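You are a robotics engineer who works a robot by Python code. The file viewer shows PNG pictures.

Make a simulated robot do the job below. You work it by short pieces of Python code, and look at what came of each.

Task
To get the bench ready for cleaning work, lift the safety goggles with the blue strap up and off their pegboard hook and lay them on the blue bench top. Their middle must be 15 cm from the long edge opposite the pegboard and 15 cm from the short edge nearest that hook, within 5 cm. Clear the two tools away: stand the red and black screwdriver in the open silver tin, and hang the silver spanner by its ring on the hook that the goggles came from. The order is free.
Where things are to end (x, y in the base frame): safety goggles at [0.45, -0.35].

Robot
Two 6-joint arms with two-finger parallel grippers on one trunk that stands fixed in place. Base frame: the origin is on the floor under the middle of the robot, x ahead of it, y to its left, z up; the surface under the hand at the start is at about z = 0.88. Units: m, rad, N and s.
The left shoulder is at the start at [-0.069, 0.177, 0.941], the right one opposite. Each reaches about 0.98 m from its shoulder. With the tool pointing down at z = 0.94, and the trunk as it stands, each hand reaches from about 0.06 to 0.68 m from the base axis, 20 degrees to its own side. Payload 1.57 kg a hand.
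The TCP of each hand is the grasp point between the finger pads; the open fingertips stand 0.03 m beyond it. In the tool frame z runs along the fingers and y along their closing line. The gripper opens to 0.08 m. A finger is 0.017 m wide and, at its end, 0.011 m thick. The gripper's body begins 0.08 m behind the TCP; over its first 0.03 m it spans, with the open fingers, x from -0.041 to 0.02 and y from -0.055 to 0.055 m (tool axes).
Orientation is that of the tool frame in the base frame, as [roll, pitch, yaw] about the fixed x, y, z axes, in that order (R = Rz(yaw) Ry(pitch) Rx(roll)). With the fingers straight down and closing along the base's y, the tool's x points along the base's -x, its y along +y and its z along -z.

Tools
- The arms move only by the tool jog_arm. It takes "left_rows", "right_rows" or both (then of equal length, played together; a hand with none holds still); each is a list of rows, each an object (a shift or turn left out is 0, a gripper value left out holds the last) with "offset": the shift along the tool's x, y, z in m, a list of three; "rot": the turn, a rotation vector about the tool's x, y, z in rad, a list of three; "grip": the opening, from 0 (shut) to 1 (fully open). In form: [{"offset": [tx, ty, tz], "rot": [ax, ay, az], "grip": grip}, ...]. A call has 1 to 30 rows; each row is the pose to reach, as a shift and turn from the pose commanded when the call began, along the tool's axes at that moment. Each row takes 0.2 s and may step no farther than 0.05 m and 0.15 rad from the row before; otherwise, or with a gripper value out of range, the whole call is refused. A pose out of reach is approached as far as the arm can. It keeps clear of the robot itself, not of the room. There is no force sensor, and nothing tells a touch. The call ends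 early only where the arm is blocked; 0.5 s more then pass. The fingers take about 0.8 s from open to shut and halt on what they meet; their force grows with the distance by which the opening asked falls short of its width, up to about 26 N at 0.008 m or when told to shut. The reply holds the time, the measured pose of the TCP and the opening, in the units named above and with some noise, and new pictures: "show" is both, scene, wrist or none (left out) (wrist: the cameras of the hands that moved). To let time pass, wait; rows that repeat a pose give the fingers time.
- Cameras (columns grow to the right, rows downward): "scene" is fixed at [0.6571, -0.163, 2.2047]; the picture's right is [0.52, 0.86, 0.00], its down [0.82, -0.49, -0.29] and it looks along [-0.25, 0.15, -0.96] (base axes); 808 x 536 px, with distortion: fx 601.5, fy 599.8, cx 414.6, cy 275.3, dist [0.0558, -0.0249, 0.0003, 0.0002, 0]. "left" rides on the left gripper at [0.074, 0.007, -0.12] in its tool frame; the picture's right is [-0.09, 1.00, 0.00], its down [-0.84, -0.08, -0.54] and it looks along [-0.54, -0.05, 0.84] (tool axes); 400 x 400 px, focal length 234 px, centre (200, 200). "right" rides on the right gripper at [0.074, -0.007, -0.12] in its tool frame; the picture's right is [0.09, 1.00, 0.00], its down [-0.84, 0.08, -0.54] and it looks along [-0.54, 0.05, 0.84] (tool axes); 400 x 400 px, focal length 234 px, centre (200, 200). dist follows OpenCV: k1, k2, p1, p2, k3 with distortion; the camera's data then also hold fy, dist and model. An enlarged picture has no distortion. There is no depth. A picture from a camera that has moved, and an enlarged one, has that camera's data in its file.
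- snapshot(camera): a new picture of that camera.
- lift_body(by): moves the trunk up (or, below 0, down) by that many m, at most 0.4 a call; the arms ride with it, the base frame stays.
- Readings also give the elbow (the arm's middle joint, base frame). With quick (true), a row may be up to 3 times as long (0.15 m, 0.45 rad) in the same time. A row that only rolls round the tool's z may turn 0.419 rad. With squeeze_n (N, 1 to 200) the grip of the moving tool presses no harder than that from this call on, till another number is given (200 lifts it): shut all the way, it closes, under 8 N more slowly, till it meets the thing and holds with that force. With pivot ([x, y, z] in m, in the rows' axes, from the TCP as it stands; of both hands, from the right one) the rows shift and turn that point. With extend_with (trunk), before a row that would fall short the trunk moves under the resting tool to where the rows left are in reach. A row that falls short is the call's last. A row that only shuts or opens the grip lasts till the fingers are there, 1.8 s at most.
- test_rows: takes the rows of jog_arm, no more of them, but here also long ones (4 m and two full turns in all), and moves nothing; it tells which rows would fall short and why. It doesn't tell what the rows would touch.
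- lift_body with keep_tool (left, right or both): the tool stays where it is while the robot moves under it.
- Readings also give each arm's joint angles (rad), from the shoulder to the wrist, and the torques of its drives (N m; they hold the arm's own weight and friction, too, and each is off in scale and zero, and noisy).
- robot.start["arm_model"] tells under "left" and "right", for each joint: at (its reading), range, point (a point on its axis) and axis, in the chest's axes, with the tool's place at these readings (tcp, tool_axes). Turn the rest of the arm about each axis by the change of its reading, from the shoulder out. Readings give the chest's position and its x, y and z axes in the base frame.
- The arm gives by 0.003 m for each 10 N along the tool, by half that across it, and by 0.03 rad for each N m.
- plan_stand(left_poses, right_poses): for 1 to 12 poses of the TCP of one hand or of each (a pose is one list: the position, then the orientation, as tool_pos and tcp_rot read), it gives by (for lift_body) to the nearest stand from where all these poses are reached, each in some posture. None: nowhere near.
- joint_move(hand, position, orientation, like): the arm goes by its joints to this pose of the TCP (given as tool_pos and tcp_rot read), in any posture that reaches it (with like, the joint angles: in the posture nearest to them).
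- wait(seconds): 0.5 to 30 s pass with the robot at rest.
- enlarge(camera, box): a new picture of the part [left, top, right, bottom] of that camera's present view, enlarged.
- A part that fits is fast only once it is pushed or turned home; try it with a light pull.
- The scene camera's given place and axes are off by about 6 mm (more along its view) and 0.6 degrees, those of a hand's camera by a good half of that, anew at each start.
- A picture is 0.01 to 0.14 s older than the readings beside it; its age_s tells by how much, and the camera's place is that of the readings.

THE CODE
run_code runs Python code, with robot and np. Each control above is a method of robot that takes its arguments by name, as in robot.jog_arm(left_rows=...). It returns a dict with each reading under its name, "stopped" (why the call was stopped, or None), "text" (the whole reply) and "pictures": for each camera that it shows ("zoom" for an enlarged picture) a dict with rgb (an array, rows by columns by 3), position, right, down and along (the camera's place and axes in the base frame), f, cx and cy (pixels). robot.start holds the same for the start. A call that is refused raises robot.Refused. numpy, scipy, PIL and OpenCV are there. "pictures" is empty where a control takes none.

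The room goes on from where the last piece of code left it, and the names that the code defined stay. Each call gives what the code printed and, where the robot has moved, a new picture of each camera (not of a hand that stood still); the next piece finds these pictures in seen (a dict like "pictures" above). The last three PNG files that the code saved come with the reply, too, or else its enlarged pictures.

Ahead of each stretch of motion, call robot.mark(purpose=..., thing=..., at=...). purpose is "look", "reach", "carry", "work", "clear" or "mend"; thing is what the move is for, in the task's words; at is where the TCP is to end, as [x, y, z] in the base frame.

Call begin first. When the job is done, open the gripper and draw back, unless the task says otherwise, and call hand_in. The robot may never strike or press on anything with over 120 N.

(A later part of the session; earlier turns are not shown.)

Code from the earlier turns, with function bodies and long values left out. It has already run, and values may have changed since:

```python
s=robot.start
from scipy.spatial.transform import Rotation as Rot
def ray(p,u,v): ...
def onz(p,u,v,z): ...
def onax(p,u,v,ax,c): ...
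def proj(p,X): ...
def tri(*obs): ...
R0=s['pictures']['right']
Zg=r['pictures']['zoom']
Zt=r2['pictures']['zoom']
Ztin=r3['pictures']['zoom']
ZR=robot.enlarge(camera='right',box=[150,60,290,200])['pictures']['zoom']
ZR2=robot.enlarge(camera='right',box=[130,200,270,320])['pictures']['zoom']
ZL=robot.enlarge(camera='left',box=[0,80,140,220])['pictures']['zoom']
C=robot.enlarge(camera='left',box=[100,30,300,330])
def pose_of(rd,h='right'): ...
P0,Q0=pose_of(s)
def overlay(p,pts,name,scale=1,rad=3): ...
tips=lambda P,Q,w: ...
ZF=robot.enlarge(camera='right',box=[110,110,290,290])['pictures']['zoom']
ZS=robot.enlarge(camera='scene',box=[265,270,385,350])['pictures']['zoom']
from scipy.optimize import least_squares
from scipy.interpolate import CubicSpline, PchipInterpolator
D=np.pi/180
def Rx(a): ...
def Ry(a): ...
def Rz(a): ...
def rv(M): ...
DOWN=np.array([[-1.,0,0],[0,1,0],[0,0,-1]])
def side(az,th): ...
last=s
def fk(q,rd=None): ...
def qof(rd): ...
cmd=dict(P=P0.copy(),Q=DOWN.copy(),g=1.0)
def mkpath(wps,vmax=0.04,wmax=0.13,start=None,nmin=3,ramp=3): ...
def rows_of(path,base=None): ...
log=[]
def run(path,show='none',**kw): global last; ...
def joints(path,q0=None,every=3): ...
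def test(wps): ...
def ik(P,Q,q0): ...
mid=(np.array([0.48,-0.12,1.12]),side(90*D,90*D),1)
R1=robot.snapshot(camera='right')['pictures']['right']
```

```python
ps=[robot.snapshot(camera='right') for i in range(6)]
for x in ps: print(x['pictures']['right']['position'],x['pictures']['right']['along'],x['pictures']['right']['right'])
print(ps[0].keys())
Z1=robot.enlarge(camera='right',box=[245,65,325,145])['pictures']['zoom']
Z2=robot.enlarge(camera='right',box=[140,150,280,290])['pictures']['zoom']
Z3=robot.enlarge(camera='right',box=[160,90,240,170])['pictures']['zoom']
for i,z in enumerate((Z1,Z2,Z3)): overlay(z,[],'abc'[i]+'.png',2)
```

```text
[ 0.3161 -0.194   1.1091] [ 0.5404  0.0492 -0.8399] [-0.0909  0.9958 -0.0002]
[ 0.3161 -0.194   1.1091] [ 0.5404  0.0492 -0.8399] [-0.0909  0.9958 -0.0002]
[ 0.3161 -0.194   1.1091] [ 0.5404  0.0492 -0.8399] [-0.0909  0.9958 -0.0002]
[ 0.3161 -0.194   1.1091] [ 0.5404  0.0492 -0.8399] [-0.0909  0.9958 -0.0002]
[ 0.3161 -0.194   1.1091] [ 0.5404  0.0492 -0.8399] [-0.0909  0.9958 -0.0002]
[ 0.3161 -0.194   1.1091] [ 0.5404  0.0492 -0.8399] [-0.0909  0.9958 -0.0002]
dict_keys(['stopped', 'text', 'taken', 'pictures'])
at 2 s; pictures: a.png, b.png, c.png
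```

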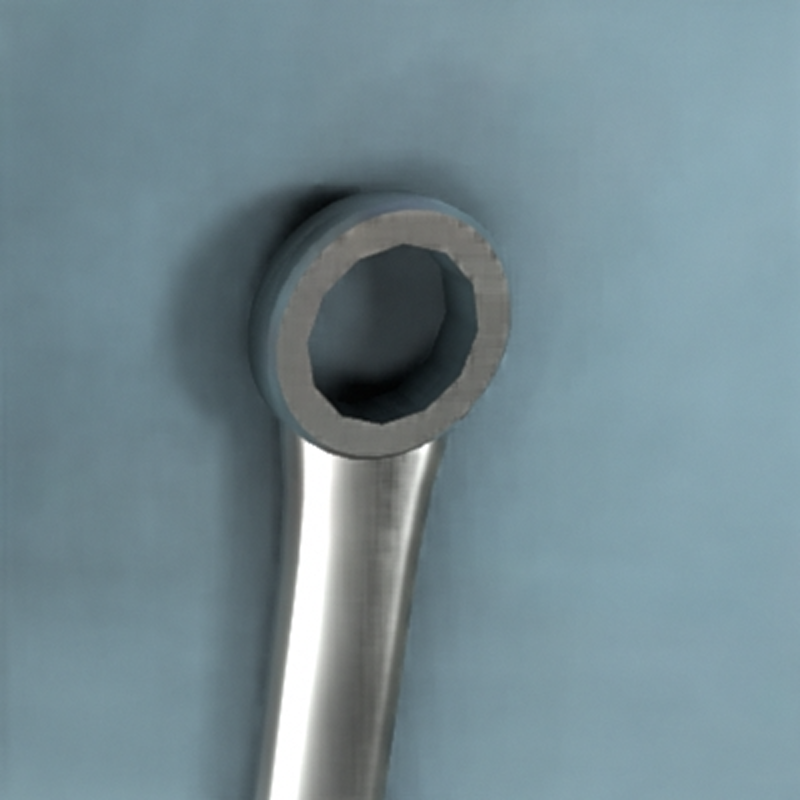

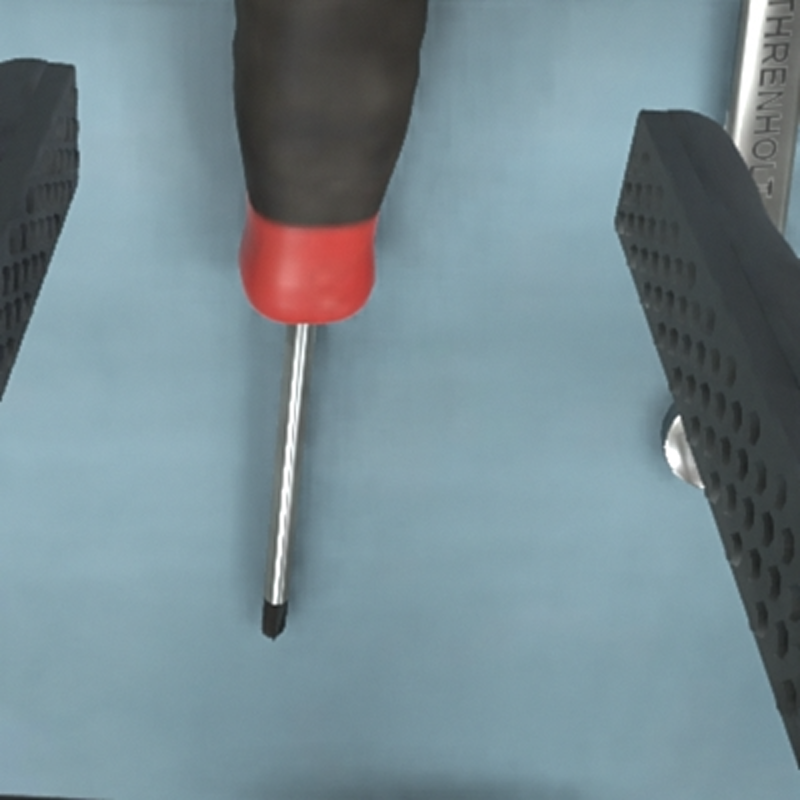

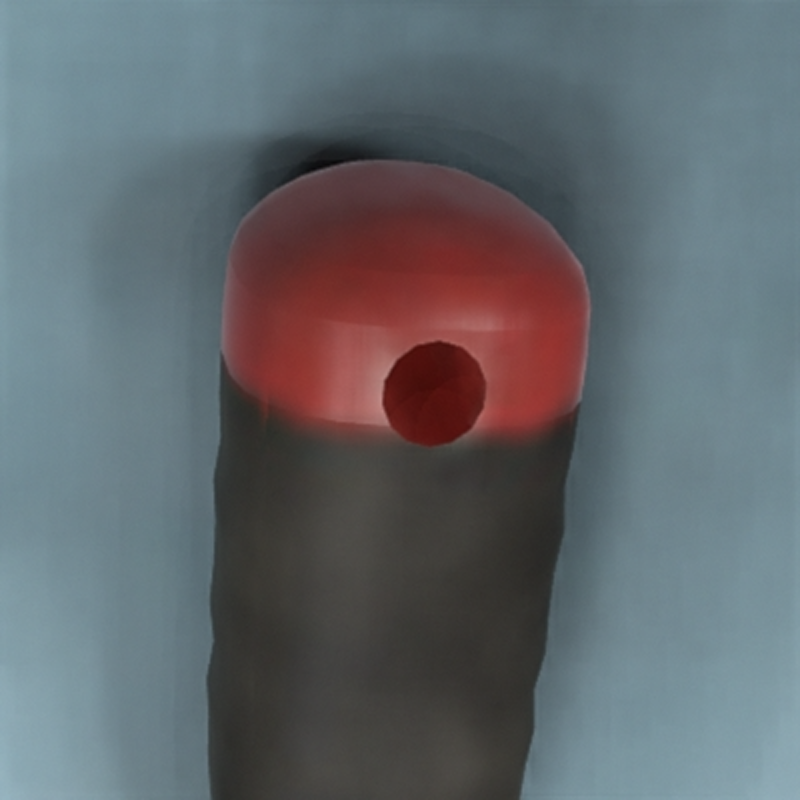

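```python
MOUNT_P=np.array([0.074,-0.007,-0.12])
def orth(M):
    U,_,V=np.linalg.svd(M);return U@V
def camR(p):return orth(np.c_[p['right'],p['down'],p['along']])
MOUNT_R=orth(DOWN.T@camR(R0)+DOWN.T@camR(R1))
def nrm(p,u,v):
    o,d=ray(p,u,v);c=np.linalg.solve(np.c_[p['right'],p['down'],p['along']],d);return c[:2]/c[2]
OBS=[];FOBS=[];PRI=[]
def ob(name,cam,p,u,v,sig=1.0):
    OBS.append(dict(n=name,cam=cam,key=(cam,)+tuple(np.round(p['position'],4)),P=np.array(p['position']),R=camR(p),xy=nrm(p,u,v),s=max(sig/p['f'],0.0005)))
def fob(p,u,v,X,sig=0.004): FOBS.append((nrm(p,u,v),np.array(X),sig))
def h2(u,v,k=2): return ((u+.5)/k-.5,(v+.5)/k-.5)
ob('ring','scene',Zt,321,98);ob('ring','right',ZR,*h2(640,177,2.5));ob('ring','left',ZL,71,78);ob('ring','right',Z1,*h2(392,333))
ob('ring','scene',ZS,608,328)
ob('jaw','scene',Zt,463,265,2);ob('jaw','right',ZR,*h2(627,764,2.5),1.5);ob('jaw','left',ZL,206,289,2)
ob('tip','scene',Zt,390,443,1.5);ob('tip','right',ZR,*h2(262,970,2.5));ob('tip','left',ZL,122,385,1.5);ob('tip','right',Z2,*h2(273,639))
ob('hole','scene',ZS,456,492);ob('hole','right',ZR,*h2(320,297,2.5));ob('hole','right',Z3,*h2(434,393))
ob('corner','scene',Zg,124,141);ob('corner','right',R0,392,67);ob('corner','left',C['pictures']['zoom'],150,42)
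for (u,v),X in zip([(190,281),(196,397),(835,334),(808,442)],[(.0085,-.04,.03),(-.0085,-.04,.03),(.0085,.04,.03),(-.0085,.04,.03)]): fob(ZF,*h2(u,v,2.5),X)
PRI+= [('corner',2,0.88,0.003)]
CAL={}
def ba(verbose=True):
    names=sorted({o['n'] for o in OBS});keys=sorted({o['key'] for o in OBS if o['cam']!='scene'})
    X0=[]
    for n in names:
        A=np.zeros((3,3));b=np.zeros(3)
        for o in OBS:
            if o['n']==n:
                d=o['R']@np.r_[o['xy'],1];d/=np.linalg.norm(d);M=np.eye(3)-np.outer(d,d);A+=M;b+=M@o['P']
        X0.append(np.linalg.solve(A+1e-6*np.eye(3),b+1e-6*np.array([.5,0,1])))
    cams=['scene','right','left'];nk=len(keys)
    def un(x):return dict(zip(cams,x[:18].reshape(3,6))),dict(zip(keys,x[18:18+6*nk].reshape(-1,6))),dict(zip(names,x[18+6*nk:].reshape(-1,3)))
    def res(x):
        c,k,X=un(x);r=[]
        for o in OBS:
            e=c[o['cam']]+(k[o['key']] if o['cam']!='scene' else 0)
            y=Rot.from_rotvec(e[3:]).inv().apply(o['R'].T@(X[o['n']]-o['P'])-e[:3]);r+=list((y[:2]/y[2]-o['xy'])/o['s'])
        e=c['right']
        for xy,Xt,sg in FOBS:
            y=Rot.from_rotvec(e[3:]).inv().apply(MOUNT_R.T@(Xt-MOUNT_P)-e[:3]);r+=list((y[:2]/y[2]-xy)/sg)
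        r+=list(c['scene']/np.array([.004,.004,.007,.007,.007,.007]))
        for h in('right','left'):r+=list(c[h]/np.array([.0025,.0025,.004,.004,.004,.004]))
        for kk in keys:r+=list(k[kk]/np.array([.0009]*3+[.0012]*3))
        for n,a,v,sg in PRI:r.append((X[n][a]-v)/sg)
        return np.array(r)
    sol=least_squares(res,np.r_[np.zeros(18+6*nk),np.ravel(X0)],x_scale=0.001)
    c,k,X=un(sol.x);cov=np.linalg.inv(sol.jac.T@sol.jac);sd=un(np.sqrt(np.diag(cov)))
    CAL.update(c=c,k=k,X=X)
    if verbose:
        print('cost',sol.cost,len(sol.fun))
        for a in c:print(a,c[a])
        for n in names:print(n,X[n],'sd',sd[2][n],'res',[round(float(np.hypot(*sol.fun[2*i:2*i+2])),1) for i,o in enumerate(OBS) if o['n']==n])
        print('fing',sol.fun[2*len(OBS):2*len(OBS)+2*len(FOBS)].round(1))
    return X
def cal(p,cam):
    key=(cam,)+tuple(np.round(p['position'],4));e=CAL['c'][cam]+CAL['k'].get(key,0)
    R=camR(p);q=dict(p);q['position']=np.array(p['position'])+R@e[:3];R=R@Rot.from_rotvec(e[3:]).as_matrix()
    q['right'],q['down'],q['along']=R.T;return q
X=ba()
z=cal(Ztin,'scene')
for zz in (1.0,1.005):print(onz(z,301,294,zz),onz(z,186,294,zz),onz(z,416,294,zz),onz(cal(ZR2,'right'),190,225,zz))
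zz=cal(Z3,'right');print(onz(zz,*h2(222,350),.897),onz(zz,*h2(582,402),.897),onz(zz,*h2(209,700),.897),onz(zz,*h2(531,745),.897))
```

```text
cost 8.669476982989996 81
scene [ 0.0016  0.0008 -0.0035 -0.0027  0.0071  0.0003]
right [-0.0008 -0.0013  0.0004  0.002  -0.0014  0.0035]
left [-0.0018 -0.0024  0.002   0.0033  0.0007 -0.0013]
corner [0.3013 0.1212 0.8769] sd [0.0015 0.0017 0.0023] res [0.4, 0.8, 1.0]
hole [ 0.3728 -0.1865  0.9085] sd [0.0011 0.0009 0.0025] res [0.2, 0.6, 0.2]
jaw [ 0.4892 -0.0938  0.883 ] sd [0.0015 0.0013 0.0026] res [0.7, 0.3, 0.3]
ring [ 0.3457 -0.117   0.8862] sd [0.001  0.001  0.0021] res [0.7, 0.2, 0.3, 0.1, 0.5]
tip [ 0.5628 -0.1898  0.8839] sd [0.0017 0.0011 0.0021] res [0.5, 0.6, 0.4, 0.4]
fing [ 0.5 -0.7  0.3  0.4 -0.4 -0.9 -0.7  0.7]
[ 0.7018 -0.1574  1.    ] [ 0.6734 -0.2042  1.    ] [ 0.7302 -0.1105  1.    ] [ 0.6515 -0.1601  1.    ]
[ 0.7016 -0.1574  1.005 ] [ 0.6734 -0.2041  1.005 ] [ 0.7299 -0.1108  1.005 ] [ 0.6458 -0.1605  1.005 ]
[ 0.3739 -0.2053  0.897 ] [ 0.3757 -0.1727  0.897 ] [ 0.4074 -0.205   0.897 ] [ 0.4094 -0.1733  0.897 ]
at 2 s; pictures: none, as the robot has not moved
```

```python
robot.mark(purpose='reach',thing='red and black screwdriver',at=[0.391,-0.189,0.9125])
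G=np.array([0.391,-0.189,0.9125])
path=mkpath([(G,DOWN,0.68)],vmax=0.03)+[(G,DOWN,0.0)]
rd=run(path)
Zs1=robot.enlarge(camera='scene',box=[290,290,430,430])['pictures']['zoom']
```

```text
t 4.6 n 6 stopped None P [ 0.3911 -0.1894  0.9112] err [ 0.0001 -0.0004 -0.0013] rerr [-0.0016 -0.      0.0006] w 0.0001
 q [0.028, 0.035, 0.0, 1.812, 0.005, 1.396, -0.028] tau [-0.19, -13.5, -0.38, -9.29, -0.03, 0.03, 0.06] chest [-0.0969, 0.0007, 0.9456]
at 5 s; pictures: scene, right, 042_zoom.png
```

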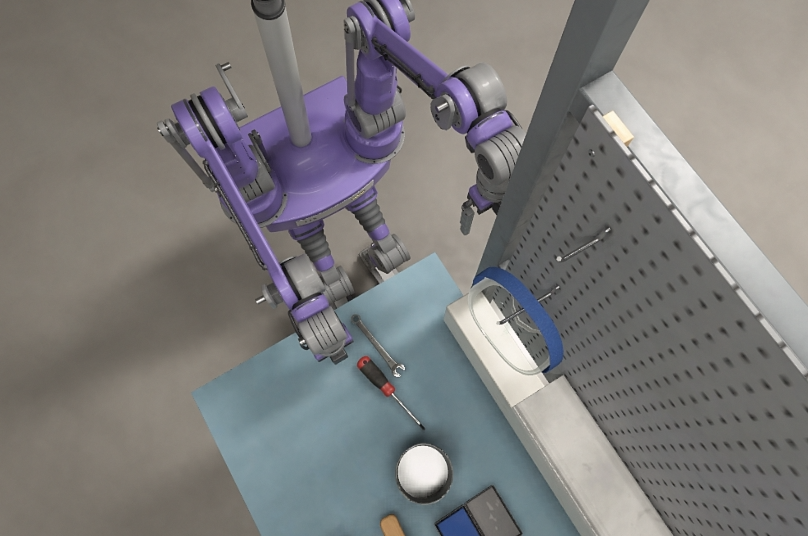

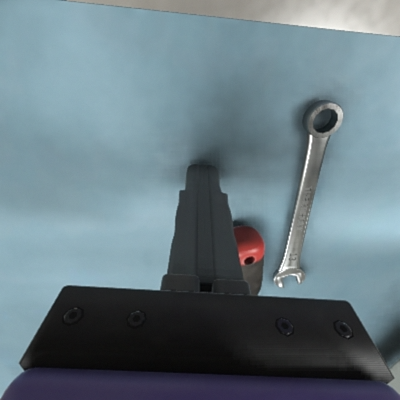

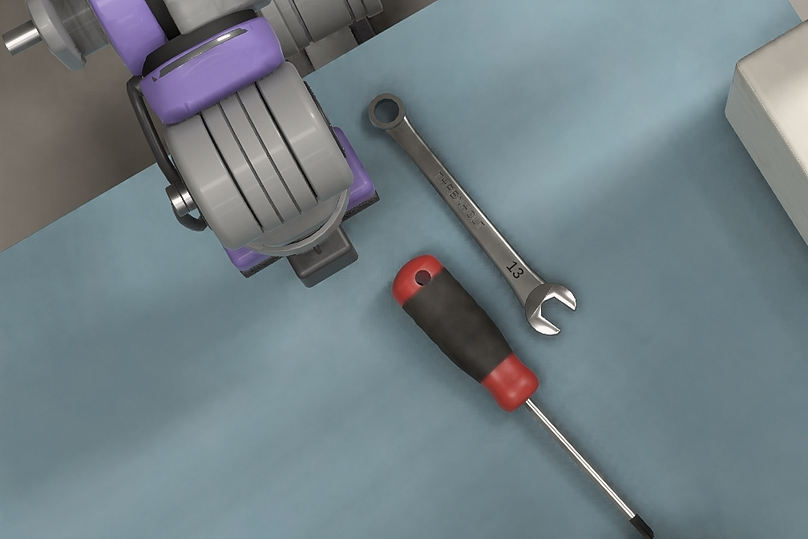

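```python
print(rd['text'])
Zs2=robot.enlarge(camera='scene',box=[340,335,450,445])['pictures']['zoom']
Z4=robot.enlarge(camera='right',box=[210,190,320,300])['pictures']['zoom']
Z5=robot.enlarge(camera='right',box=[280,80,370,170])['pictures']['zoom']
overlay(Zs2,[],'a.png',1.5);overlay(Z4,[],'b.png',2);overlay(Z5,[],'c.png',2)
```

```text
time_s: 4.6
left_tool_pos: [0.3674, 0.1768, 1.1806]
left_tcp_rot: [-3.141, 0.001, -3.141]
left_width: 0.0798
left_joint angles: [0.0, -0.021, 0.0, 0.948, 0.0, 1.398, 0.0]
left_joint torques: [-1.66, -12.28, 0.67, -9.57, 0.14, -0.25, -0.17]
left_elbow: [-0.0163, 0.1755, 1.2782]
right_tool_pos: [0.3911, -0.1894, 0.9112]
right_tcp_rot: [-3.14, 0.0, -3.141]
right_width: 0.0001
right_joint angles: [0.028, 0.035, 0.0, 1.812, 0.005, 1.396, -0.028]
right_joint torques: [-0.19, -13.5, -0.38, -9.29, -0.03, 0.03, 0.06]
right_elbow: [0.002, -0.1758, 1.276]
right joints allow a turn about the tool's z of: [2.967, -2.967]
trunk travel left (down, up): [-0.225, 0.103]
chest position: [-0.0969, 0.0007, 0.9456]
chest axes: [[0.985, 0.0, -0.1724], [0.0, 1.0, 0.0], [0.1724, 0.0, 0.985]]
at 5 s; pictures: a.png, b.png, c.png
```

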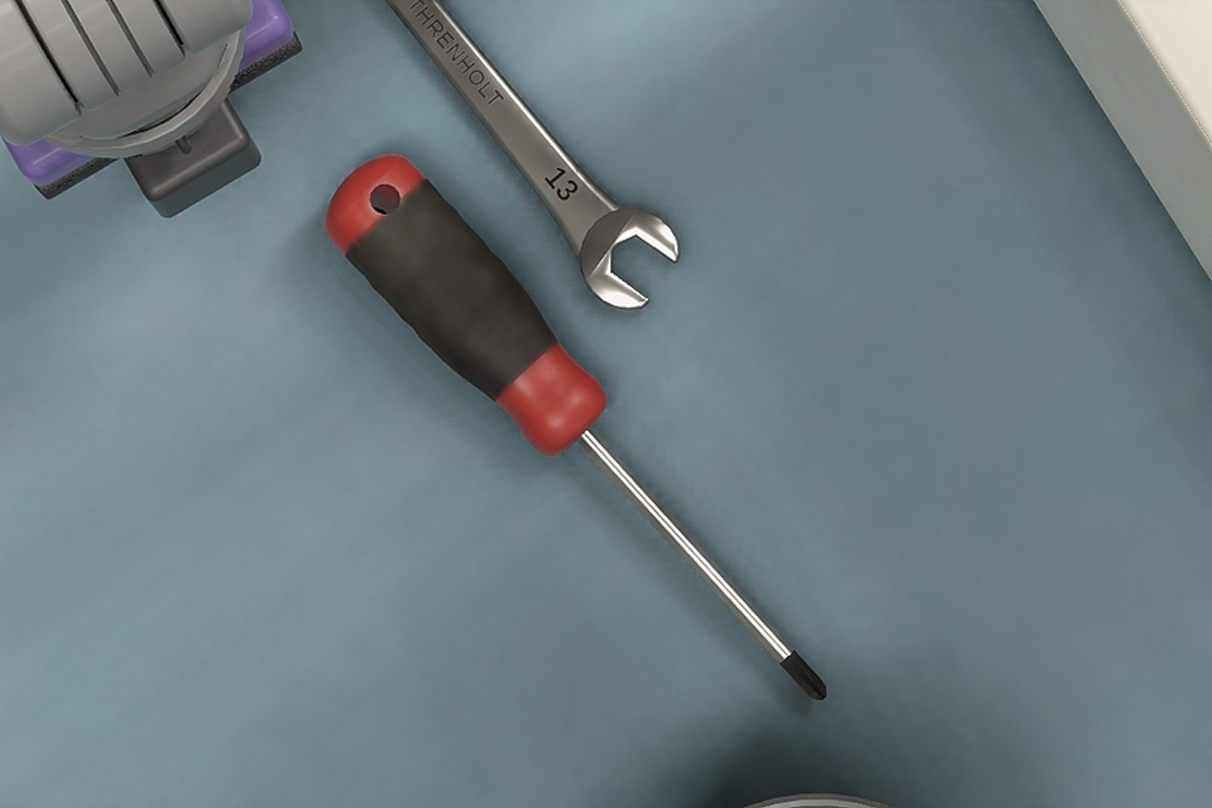

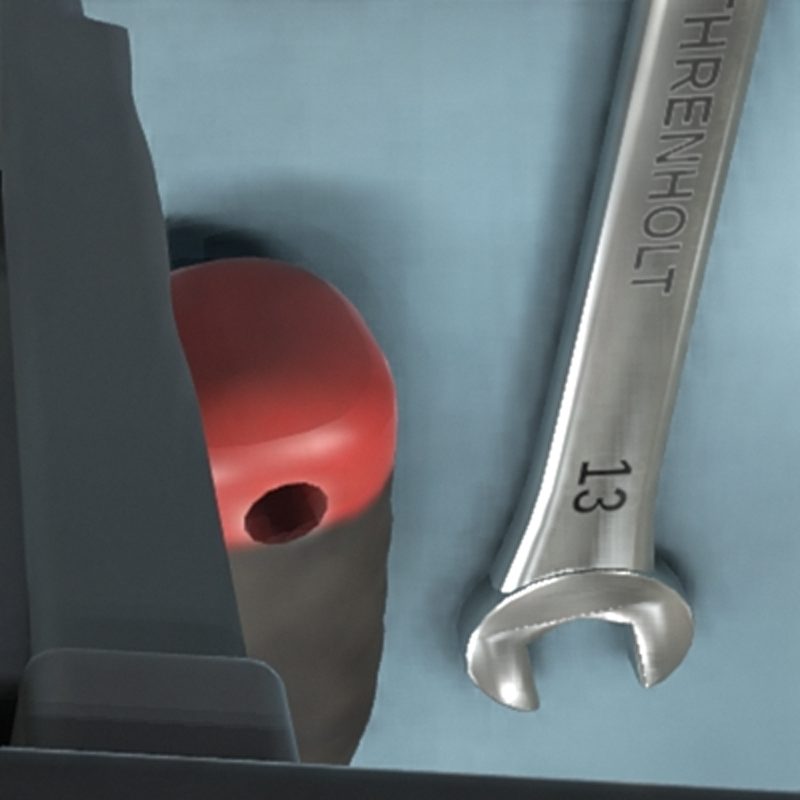

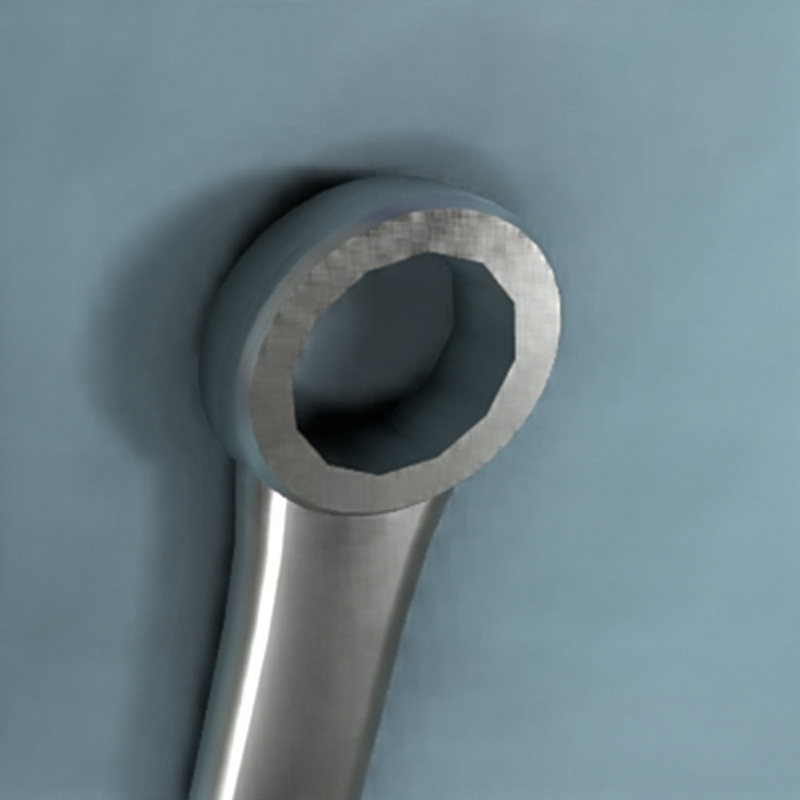

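```python
ob('ring','right',Z5,*h2(404,362));ob('jaw','right',Z4,*h2(581,611),2);ob('jaw','scene',Zs2,*h2(622,243,1.5),2)
ob('hole2','right',Z4,*h2(286,513));ob('hole2','scene',Zs2,*h2(385,199,1.5))
ob('jawL','right',Z4,*h2(650,686));ob('jawL','scene',Zs2,*h2(677,260,1.5));ob('jawL','right',ZR,*h2(672,806,2.5),1.5)
X=ba()
z=cal(Zs2,'scene')
for n,(u,v,h) in dict(end=(352,178,.895),a=(346,254,.895),b=(426,180,.895),c=(434,350,.895),d=(516,278,.895),e=(497,399,.893),f=(557,343,.893),neck=(584,432,.891),tip=(824,698,.884),jawedge=(581,270,.884),jawedge2=(597,297,.884),shank=(500,147,.884),shank2=(545,208,.884)).items():
    print(n,onz(z,*h2(u,v,1.5),h))
z=cal(Z4,'right')
for n,(u,v,h) in dict(hedge=(391,500,.897),hedge2=(381,650,.897),jawedge=(466,650,.883),shank=(555,350,.882),shank2=(525,500,.882)).items():print(n,onz(z,*h2(u,v),h))
z=cal(Z5,'right')
a=[onz(z,*h2(*uv),X['ring'][2]) for uv in[(294,378),(515,346),(380,473),(430,253),(250,380),(560,330)]];print(np.array(a),np.linalg.norm(a[0]-a[1]),np.linalg.norm(a[2]-a[3]),np.linalg.norm(a[4]-a[5]))
```

```text
cost 12.723294667232093 103
scene [ 0.0017  0.0008 -0.0047 -0.0025  0.007   0.0009]
right [-0.0007 -0.0012  0.0004  0.0028 -0.0016  0.0034]
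left [-0.0019 -0.0026  0.0019  0.0039  0.0006 -0.0014]
corner [0.3008 0.1213 0.8766] sd [0.0014 0.0016 0.0022] res [0.3, 0.9, 0.9]
hole [ 0.3723 -0.1866  0.9085] sd [0.001  0.0007 0.0023] res [0.2, 0.6, 0.2]
hole2 [ 0.4443 -0.1478  0.9095] sd [0.0012 0.0008 0.0016] res [0.1, 0.4]
jaw [ 0.4884 -0.094   0.8815] sd [0.0013 0.001  0.0017] res [0.9, 0.7, 0.8, 0.5, 1.3]
jawL [ 0.5005 -0.0814  0.8829] sd [0.0013 0.001  0.0017] res [0.2, 0.6, 1.6]
ring [ 0.3451 -0.1171  0.8863] sd [0.0009 0.0009 0.0018] res [0.9, 0.3, 0.3, 0.2, 0.3, 0.3]
tip [ 0.5625 -0.19    0.8836] sd [0.0015 0.001  0.0019] res [0.6, 0.4, 0.3, 0.3]
fing [ 0.5 -0.7  0.4  0.4 -0.4 -0.9 -0.7  0.7]
end [ 0.4313 -0.1526  0.895 ]
a [ 0.45   -0.1653  0.895 ]
b [ 0.4432 -0.1341  0.895 ]
c [ 0.4877 -0.1571  0.895 ]
d [ 0.482  -0.1259  0.895 ]
e [ 0.5094 -0.1485  0.893 ]
f [ 0.5044 -0.1252  0.893 ]
neck [ 0.5306 -0.1315  0.891 ]
tip [ 0.6313 -0.1105  0.884 ]
jawedge [ 0.4885 -0.1078  0.884 ]
jawedge2 [ 0.4979 -0.1078  0.884 ]
shank [ 0.4443 -0.1099  0.884 ]
shank2 [ 0.4671 -0.1077  0.884 ]
hedge [ 0.4543 -0.1315  0.897 ]
hedge2 [ 0.4795 -0.1267  0.897 ]
jawedge [ 0.4955 -0.1082  0.883 ]
shank [ 0.4435 -0.1111  0.882 ]
shank2 [ 0.4681 -0.1077  0.882 ]
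[[ 0.3469 -0.1242  0.8863]
 [ 0.3434 -0.1099  0.8863]
 [ 0.3527 -0.1159  0.8863]
 [ 0.3381 -0.118   0.8863]
 [ 0.3473 -0.1271  0.8863]
 [ 0.3421 -0.1073  0.8863]] 0.01465108599032529 0.014720837871289002 0.02047072000625149
at 5 s; pictures: none, as the robot has not moved
```

```python
yaw=11.9*D;QG=Rz(yaw)@DOWN
G=np.array([0.4675,-0.145,0.9135])
robot.mark(purpose='mend',thing='red and black screwdriver',at=G.tolist())
rd=run(mkpath([(np.array([0.402,-0.183,0.952]),Rz(2*D)@DOWN,0.3),(G+[0,0,0.045],QG,0.56)],vmax=0.03))
R2=robot.snapshot(camera='right')['pictures']['right']
Z6=robot.enlarge(camera='right',box=[130,90,290,250])['pictures']['zoom']
w=rd['right_width']
overlay(cal(Z6,'right'),tips(G,QG,w)+[[0.4466,-0.1497,.895],[0.485,-0.1415,.895],[0.5306,-0.1315,.891]],'a.png',2.5)
```

```text
t 6.7 n 7 stopped None P [ 0.4665 -0.1439  0.9585] err [-0.001   0.0011  0.    ] rerr [ 0.0014 -0.0038 -0.0021] w 0.0447
 q [-0.066, 0.204, 0.0, 1.602, -0.012, 1.395, -0.138] tau [-0.57, -17.52, -0.28, -9.59, -0.11, -0.08, 0.11] chest [-0.097, 0.0007, 0.9456]
at 7 s; pictures: scene, right, a.png
```

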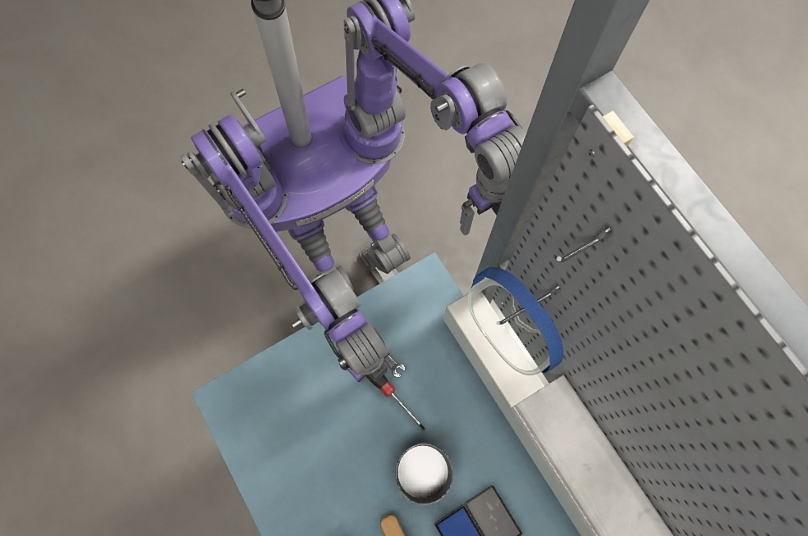

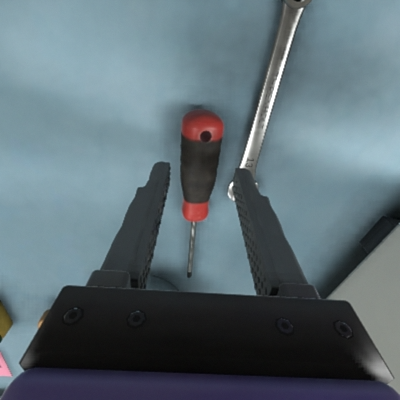

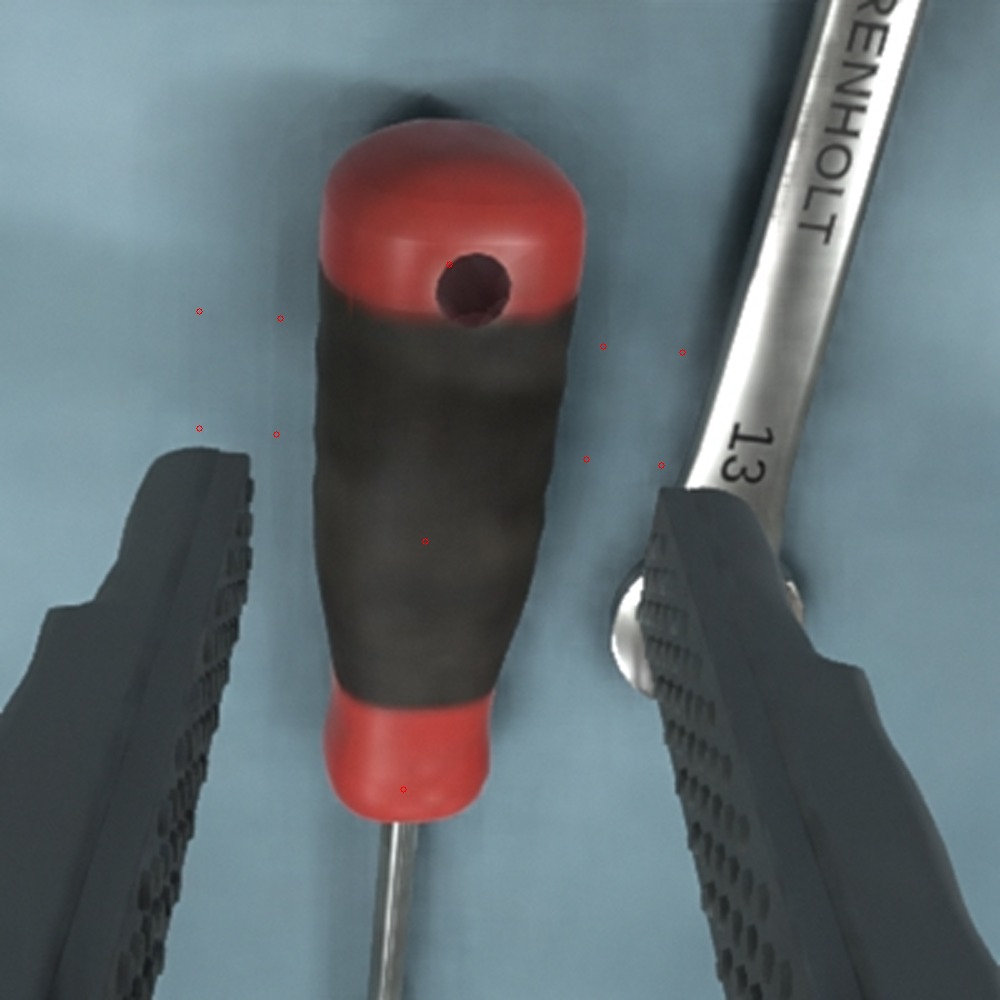

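```python
ob('hole2','right',Z6,*h2(473,289,2.5))
robot.mark(purpose='reach',thing='red and black screwdriver',at=G.tolist())
G=np.array([0.4675,-0.1455,0.913])
rd=run(mkpath([(G,QG,0.56)],vmax=0.025)+[(G,QG,0.0)],squeeze_n=7)
Z7=robot.enlarge(camera='right',box=[120,110,300,290])['pictures']['zoom']
```

```text
t 9.4 n 6 stopped None P [ 0.4669 -0.1452  0.9132] err [-0.0006  0.0003  0.0002] rerr [-0.0003 -0.0062 -0.0021] w 0.033
 q [-0.063, 0.241, 0.0, 1.735, -0.012, 1.393, -0.141] tau [-0.24, -17.62, -0.33, -9.44, -0.06, 0.01, 0.06] chest [-0.0969, 0.0007, 0.9456]
at 9 s; pictures: scene, right, 052_zoom.png
```

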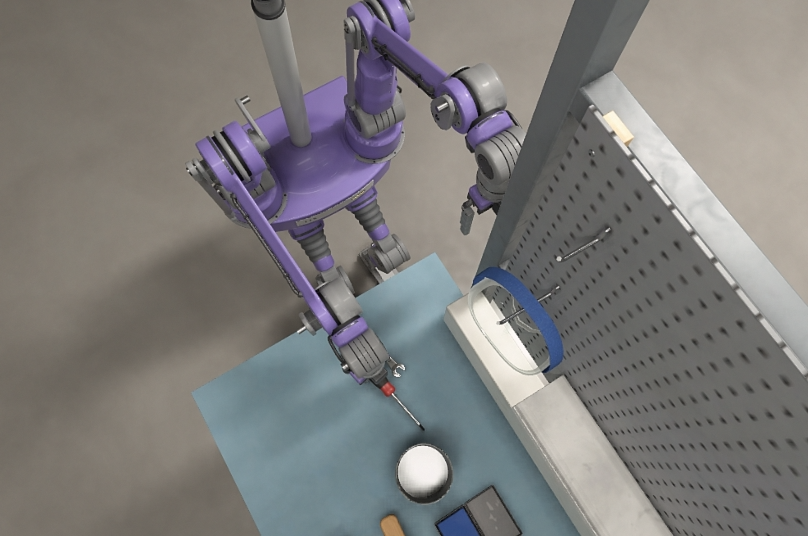

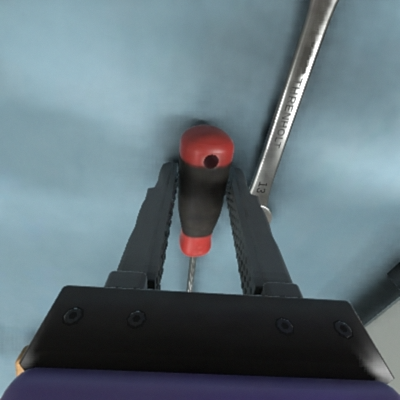

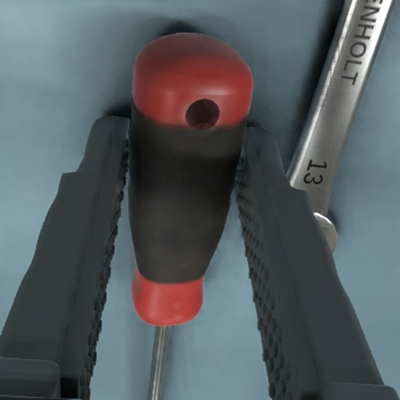

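```python
TIP=QG.T@(np.array([0.6313,-0.1105,0.884])-G);print(TIP)
TIN=np.array([0.7016,-0.1574]);az=50*D;u=np.array([np.cos(az),np.sin(az),0])
Qe=side(az,80*D);Pe=np.r_[TIN,1.028]-0.012*u-Qe@TIP
Qf=side(az,61*D);Pf=np.r_[TIN,0.883]-0.025*u-Qf@TIP
print(Pe,Pf)
def frac(A,B,f):return Rot.from_rotvec(f*rv(B@A.T)).as_matrix()@A
wps=[(G+[0,0,0.04],frac(QG,Qe,0.02),0),(np.array([0.48,-0.155,1.06]),frac(QG,Qe,0.3),0),(np.array([0.57,-0.17,1.17]),frac(QG,Qe,0.7),0),(Pe,Qe,0)]
path=mkpath(wps,wmax=0.14);print(len(path))
for p,Q,g in path:
    t=p+Q@TIP;print(p,'tip',t,'dist',round(np.linalg.norm(t[:2]-TIN),3))
joints(path);test(path)
print(ik(Pf,Qf,np.array([.2,.6,1.4,1.2,1,-1.6])))
```

```text
[-0.1675  0.0005  0.029 ]
[ 0.6939 -0.1659  1.198 ] [ 0.7211 -0.1335  1.0436]
22
[ 0.4675 -0.1455  0.9236] tip [ 0.6315 -0.1116  0.8942] dist 0.084
[ 0.4675 -0.1455  0.9475] tip [ 0.6319 -0.1149  0.917 ] dist 0.082
[ 0.4682 -0.1462  0.9815] tip [ 0.6334 -0.1276  0.9461] dist 0.074
[ 0.47   -0.1479  1.0042] tip [ 0.6346 -0.1434  0.9619] dist 0.068
[ 0.4723 -0.1499  1.0212] tip [ 0.6344 -0.1587  0.971 ] dist 0.067
[ 0.4749 -0.1519  1.0362] tip [ 0.6329 -0.1731  0.9771] dist 0.07
[ 0.478  -0.1539  1.051 ] tip [ 0.6301 -0.1862  0.9824] dist 0.077
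[ 0.482  -0.1559  1.0676] tip [ 0.6267 -0.1979  0.989 ] dist 0.085
[ 0.4887 -0.1582  1.085 ] tip [ 0.6246 -0.2082  0.996 ] dist 0.092
[ 0.498  -0.1608  1.1023] tip [ 0.6239 -0.2169  1.0028] dist 0.098
[ 0.5095 -0.1634  1.1189] tip [ 0.6243 -0.2238  1.0091] dist 0.102
[ 0.5227 -0.1659  1.1344] tip [ 0.6257 -0.2285  1.0145] dist 0.104
[ 0.5372 -0.1679  1.1483] tip [ 0.6277 -0.2307  1.0188] dist 0.104
[ 0.5524 -0.1694  1.16  ] tip [ 0.6301 -0.2303  1.0216] dist 0.102
[ 0.5681 -0.17    1.1691] tip [ 0.6328 -0.227   1.0226] dist 0.098
[ 0.5847 -0.17    1.1762] tip [ 0.6366 -0.2212  1.0227] dist 0.091
[ 0.604  -0.1697  1.1829] tip [ 0.6434 -0.2133  1.0234] dist 0.081
[ 0.6254 -0.1693  1.1887] tip [ 0.6531 -0.2035  1.0245] dist 0.067
[ 0.6486 -0.1684  1.1934] tip [ 0.6654 -0.1918  1.0259] dist 0.05
[ 0.6716 -0.1673  1.1965] tip [ 0.6792 -0.1794  1.0271] dist 0.031
[ 0.6869 -0.1664  1.1977] tip [ 0.6892 -0.1706  1.0278] dist 0.018
[ 0.6939 -0.1659  1.198 ] tip [ 0.6939 -0.1666  1.028 ] dist 0.012
0 [ 0.4675 -0.1455  0.9236] q [-0.06  0.23  1.7  -0.    1.4   0.14] e 0.0 w6 [ 0.468 -0.147  1.144]
3 [ 0.47   -0.1479  1.0042] q [0.02 0.25 1.45 0.18 1.49 0.03] e 0.0 w6 [ 0.488 -0.187  1.22 ]
6 [ 0.478  -0.1539  1.051 ] q [ 0.14  0.32  1.33  0.45  1.6  -0.16] e 0.0 w6 [ 0.504 -0.25   1.247]
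9 [ 0.498  -0.1608  1.1023] q [ 0.25  0.39  1.24  0.72  1.67 -0.4 ] e 0.0 w6 [ 0.512 -0.306  1.267]
12 [ 0.5372 -0.1679  1.1483] q [ 0.32  0.48  1.17  0.99  1.66 -0.7 ] e 0.0 w6 [ 0.521 -0.348  1.273]
15 [ 0.5847 -0.17    1.1762] q [ 0.34  0.5   1.19  1.23  1.55 -1.01] e 0.0 w6 [ 0.524 -0.363  1.262]
18 [ 0.6486 -0.1684  1.1934] q [ 0.31  0.53  1.22  1.42  1.31 -1.3 ] e 0.0 w6 [ 0.538 -0.351  1.246]
21 [ 0.6939 -0.1659  1.198 ] q [ 0.27  0.57  1.22  1.5   1.13 -1.47] e 0.0 w6 [ 0.555 -0.332  1.236]
every row is in reach
(array([ 0.1681,  0.6777,  1.3999,  1.1102,  1.0283, -1.6782]), np.float64(7.22598704680404e-10))
at 9 s; pictures: scene
```

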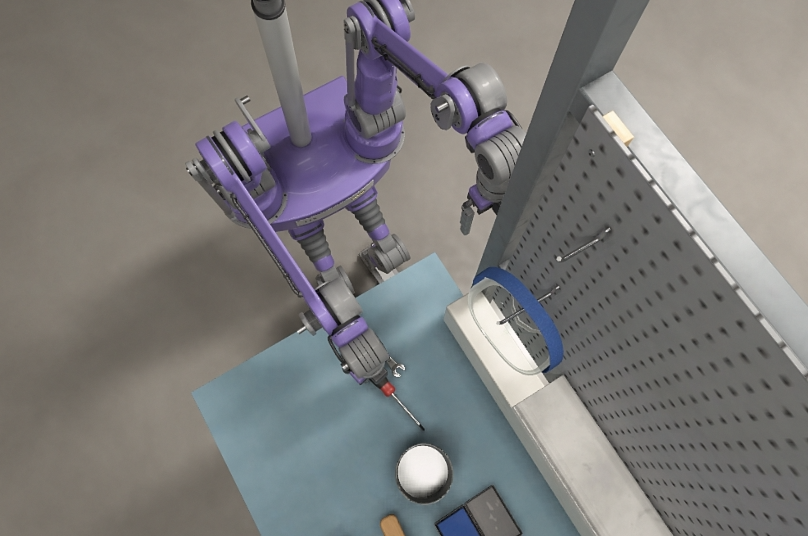

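```python
Pe=np.r_[TIN,1.033]-0.012*u-Qe@TIP
wps=[(G+[-0.002,0,0.04],frac(QG,Qe,0.015),0),(np.array([0.462,-0.155,1.075]),frac(QG,Qe,0.28),0),(np.array([0.56,-0.172,1.178]),frac(QG,Qe,0.7),0),(Pe,Qe,0)]
path=mkpath(wps,wmax=0.14)
robot.mark(purpose='carry',thing='red and black screwdriver',at=Pf.tolist())
rd=run(path,squeeze_n=18)
R3=robot.snapshot(camera='right')['pictures']['right']
Zs3=robot.enlarge(camera='scene',box=[350,410,500,536])['pictures']['zoom']
P,Q=pose_of(rd)
overlay(cal(Zs3,'scene'),[P+Q@TIP,P+Q@np.array([0.036,0,0.016]),np.r_[TIN,0.88]],'a.png',1)
overlay(R3,[],'b.png',2.5)
```

```text
t 14.5 n 23 stopped None P [ 0.6944 -0.1642  1.201 ] err [ 0.0005  0.0017 -0.002 ] rerr [ 0.0025 -0.0044 -0.0001] w 0.0329
 q [0.269, 0.579, 0.0, 1.203, 1.506, 1.126, 1.464] tau [1.17, -23.88, -0.28, -10.61, 1.1, 0.05, 0.02] chest [-0.0969, 0.0007, 0.9456]
at 14 s; pictures: scene, right, a.png, b.png
```

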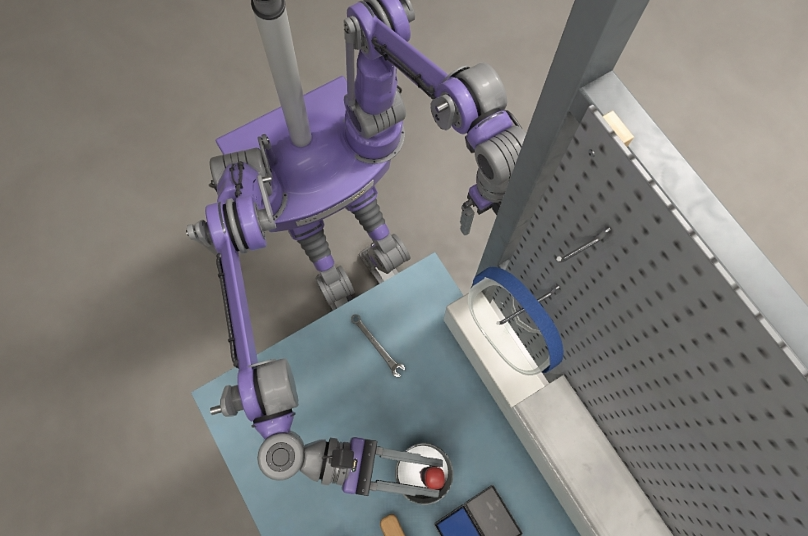

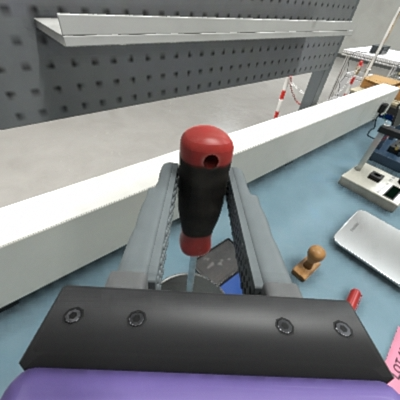

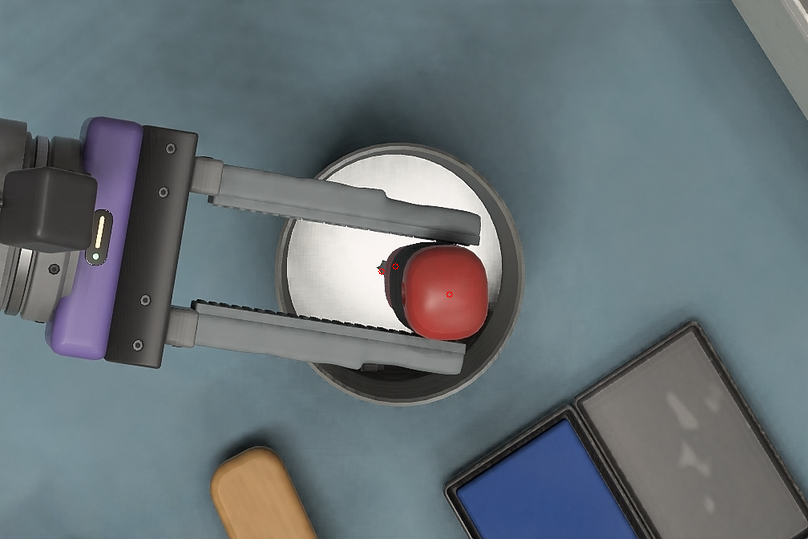

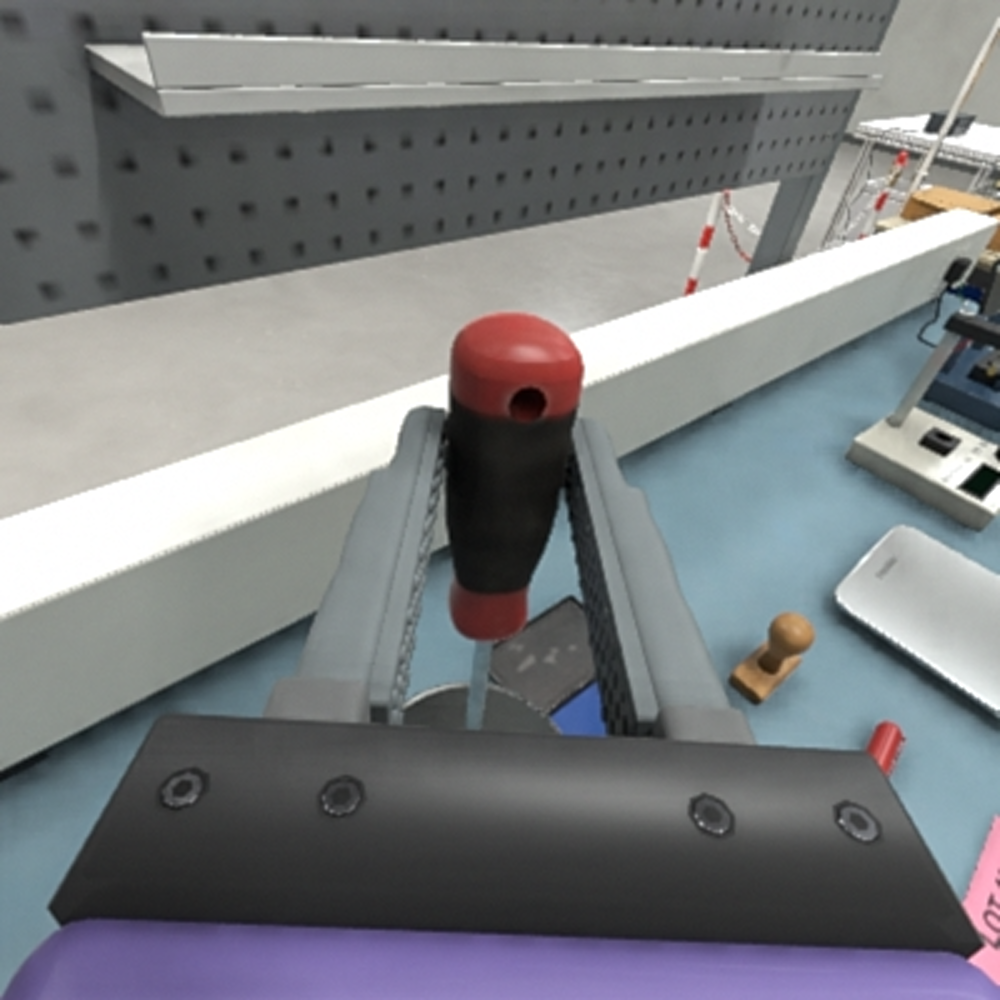

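```python
def fk(q,rd=None):
    rd=rd or last
    C=np.array(rd['chest position']);Rc=np.array(rd['chest axes']).T
    q1,q2,q4,q5,q6,q7=q
    R1=Rc@Rz(-q1);sh=C+Rc@np.array([0.03,-0.1766,0])
    el=sh+R1@(0.3432*np.array([np.sin(q2),0,np.cos(q2)]))
    w5=el+R1@(0.3169*np.array([np.sin(q4),0,np.cos(q4)]))
    w6=w5+R1@np.array([0.1,0,0])
    R6=R1@Rx(q5)@Ry(q6)
    Q=R6@Rx(q7)@np.array([[0,0,1.],[0,1,0],[-1,0,0]])
    return w6+R6@np.array([0.22,0,0]),Q,dict(el=el,w5=w5,w6=w6)
print(fk(qof(last))[0],rv(fk(qof(last))[1]@pose_of(last)[1].T),R3['position']-pose_of(last)[1]@MOUNT_P)
TIP=np.array([-0.1678,0.0005,0.0255])
Qf=side(az,62*D);Pf=np.r_[TIN,0.8825]-0.026*u-Qf@TIP
Qm=side(az,71*D);Pm=np.r_[TIN,0.935]-0.022*u-Qm@TIP
robot.mark(purpose='carry',thing='red and black screwdriver',at=Pf.tolist())
rd=run(mkpath([(Pm,Qm,0),(Pf,Qf,0)],vmax=0.025,ramp=3.5))
Zs4=robot.enlarge(camera='scene',box=[370,425,480,525])['pictures']['zoom']
Z8=robot.enlarge(camera='right',box=[100,100,300,300])['pictures']['zoom']
```

```text
[ 0.6954 -0.1651  1.2012] [-0.0013  0.0006 -0.0008] [ 0.6937 -0.1658  1.2017]
t 16.8 n 10 stopped None P [ 0.7202 -0.1336  1.0446] err [-0.0005  0.0003  0.002 ] rerr [-0.0034 -0.0024  0.0028] w 0.0329
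 q [0.169, 0.679, 0.0, 1.41, 1.131, 1.028, 1.663] tau [1.03, -23.02, -0.28, -8.51, -0.52, 0.16, 0.22] chest [-0.0974, 0.0011, 0.9456]
at 17 s; pictures: scene, right, 061_zoom.png, 062_zoom.png
```

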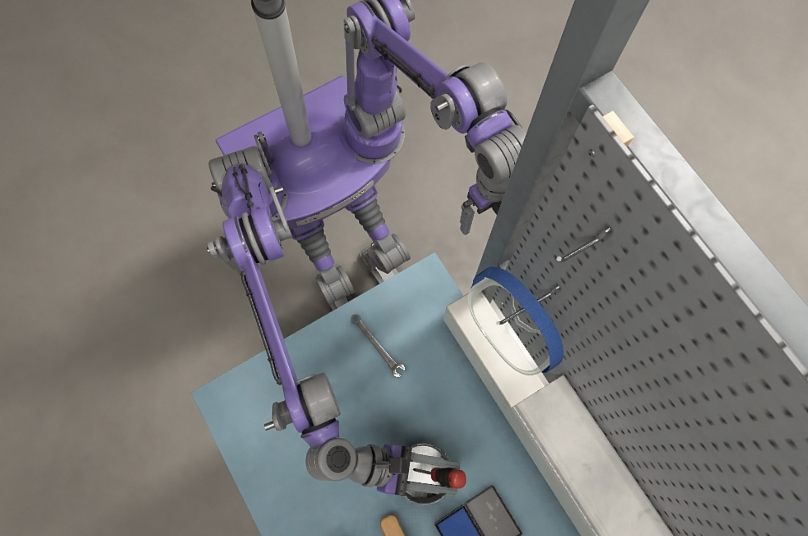

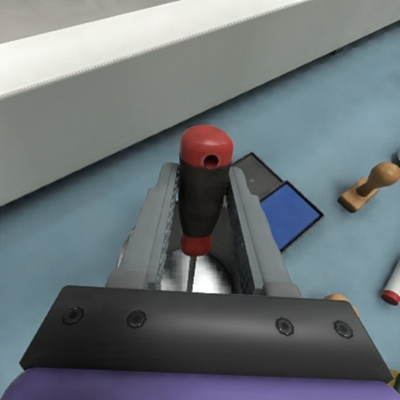

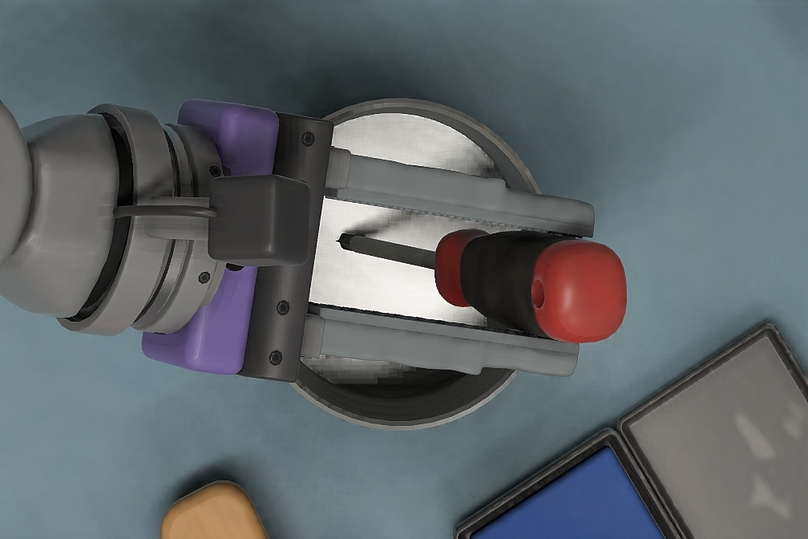

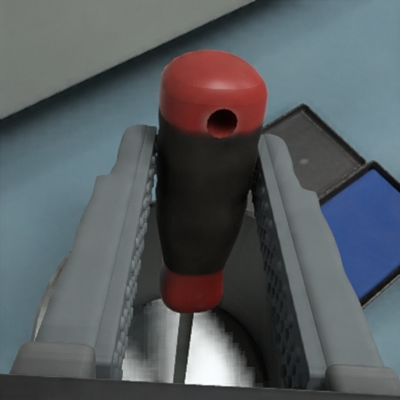

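```python
HOR=side(90*D,90*D)
Pv=np.array([0.545,-0.09,1.26])
Pb=Pf-0.055*Qf[:,2]+[0,0,0.01]
st=(Pf,Qf,0.66)
path=mkpath([(Pb,Qf,0.66),(np.array([0.60,-0.16,1.17]),side(70*D,78*D),0.66),(Pv,HOR,0.66)],start=st)
test(path);joints(path)
robot.mark(purpose='clear',thing='red and black screwdriver',at=Pb.tolist())
rd=run([st]+mkpath([(Pb,Qf,0.66)],start=st,vmax=0.03,ramp=2))
Zs5=robot.enlarge(camera='scene',box=[370,425,480,525])['pictures']['zoom']
```

```text
every row is in reach
0 [ 0.7166 -0.1411  1.0475] q [0.18 0.66 1.41 1.13 1.04 1.66] e 0.0 w6 [ 0.592 -0.29   1.151]
3 [ 0.6618 -0.1698  1.1061] q [0.27 0.51 1.38 1.21 1.17 1.57] e 0.0 w6 [ 0.543 -0.33   1.2  ]
6 [ 0.6031 -0.1608  1.166 ] q [0.33 0.49 1.35 1.41 1.51 1.42] e 0.0 w6 [ 0.527 -0.361  1.214]
9 [ 0.555  -0.1114  1.2395] q [0.28 0.51 1.22 1.54 1.76 1.39] e 0.0 w6 [ 0.537 -0.331  1.249]
11 [ 0.545 -0.09   1.26 ] q [0.24 0.53 1.17 1.57 1.81 1.4 ] e 0.0 w6 [ 0.545 -0.31   1.26 ]
t 18.4 n 5 stopped None P [ 0.689  -0.1715  1.078 ] err [-0.0005 -0.0004 -0.0005] rerr [-0.0034 -0.0024  0.0018] w 0.053
 q [0.243, 0.579, 0.0, 1.384, 1.147, 1.093, 1.628] tau [0.73, -23.02, -0.3, -10.47, 0.84, 0.02, 0.05] chest [-0.097, 0.0007, 0.9456]
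at 18 s; pictures: scene, right, 066_zoom.png
```

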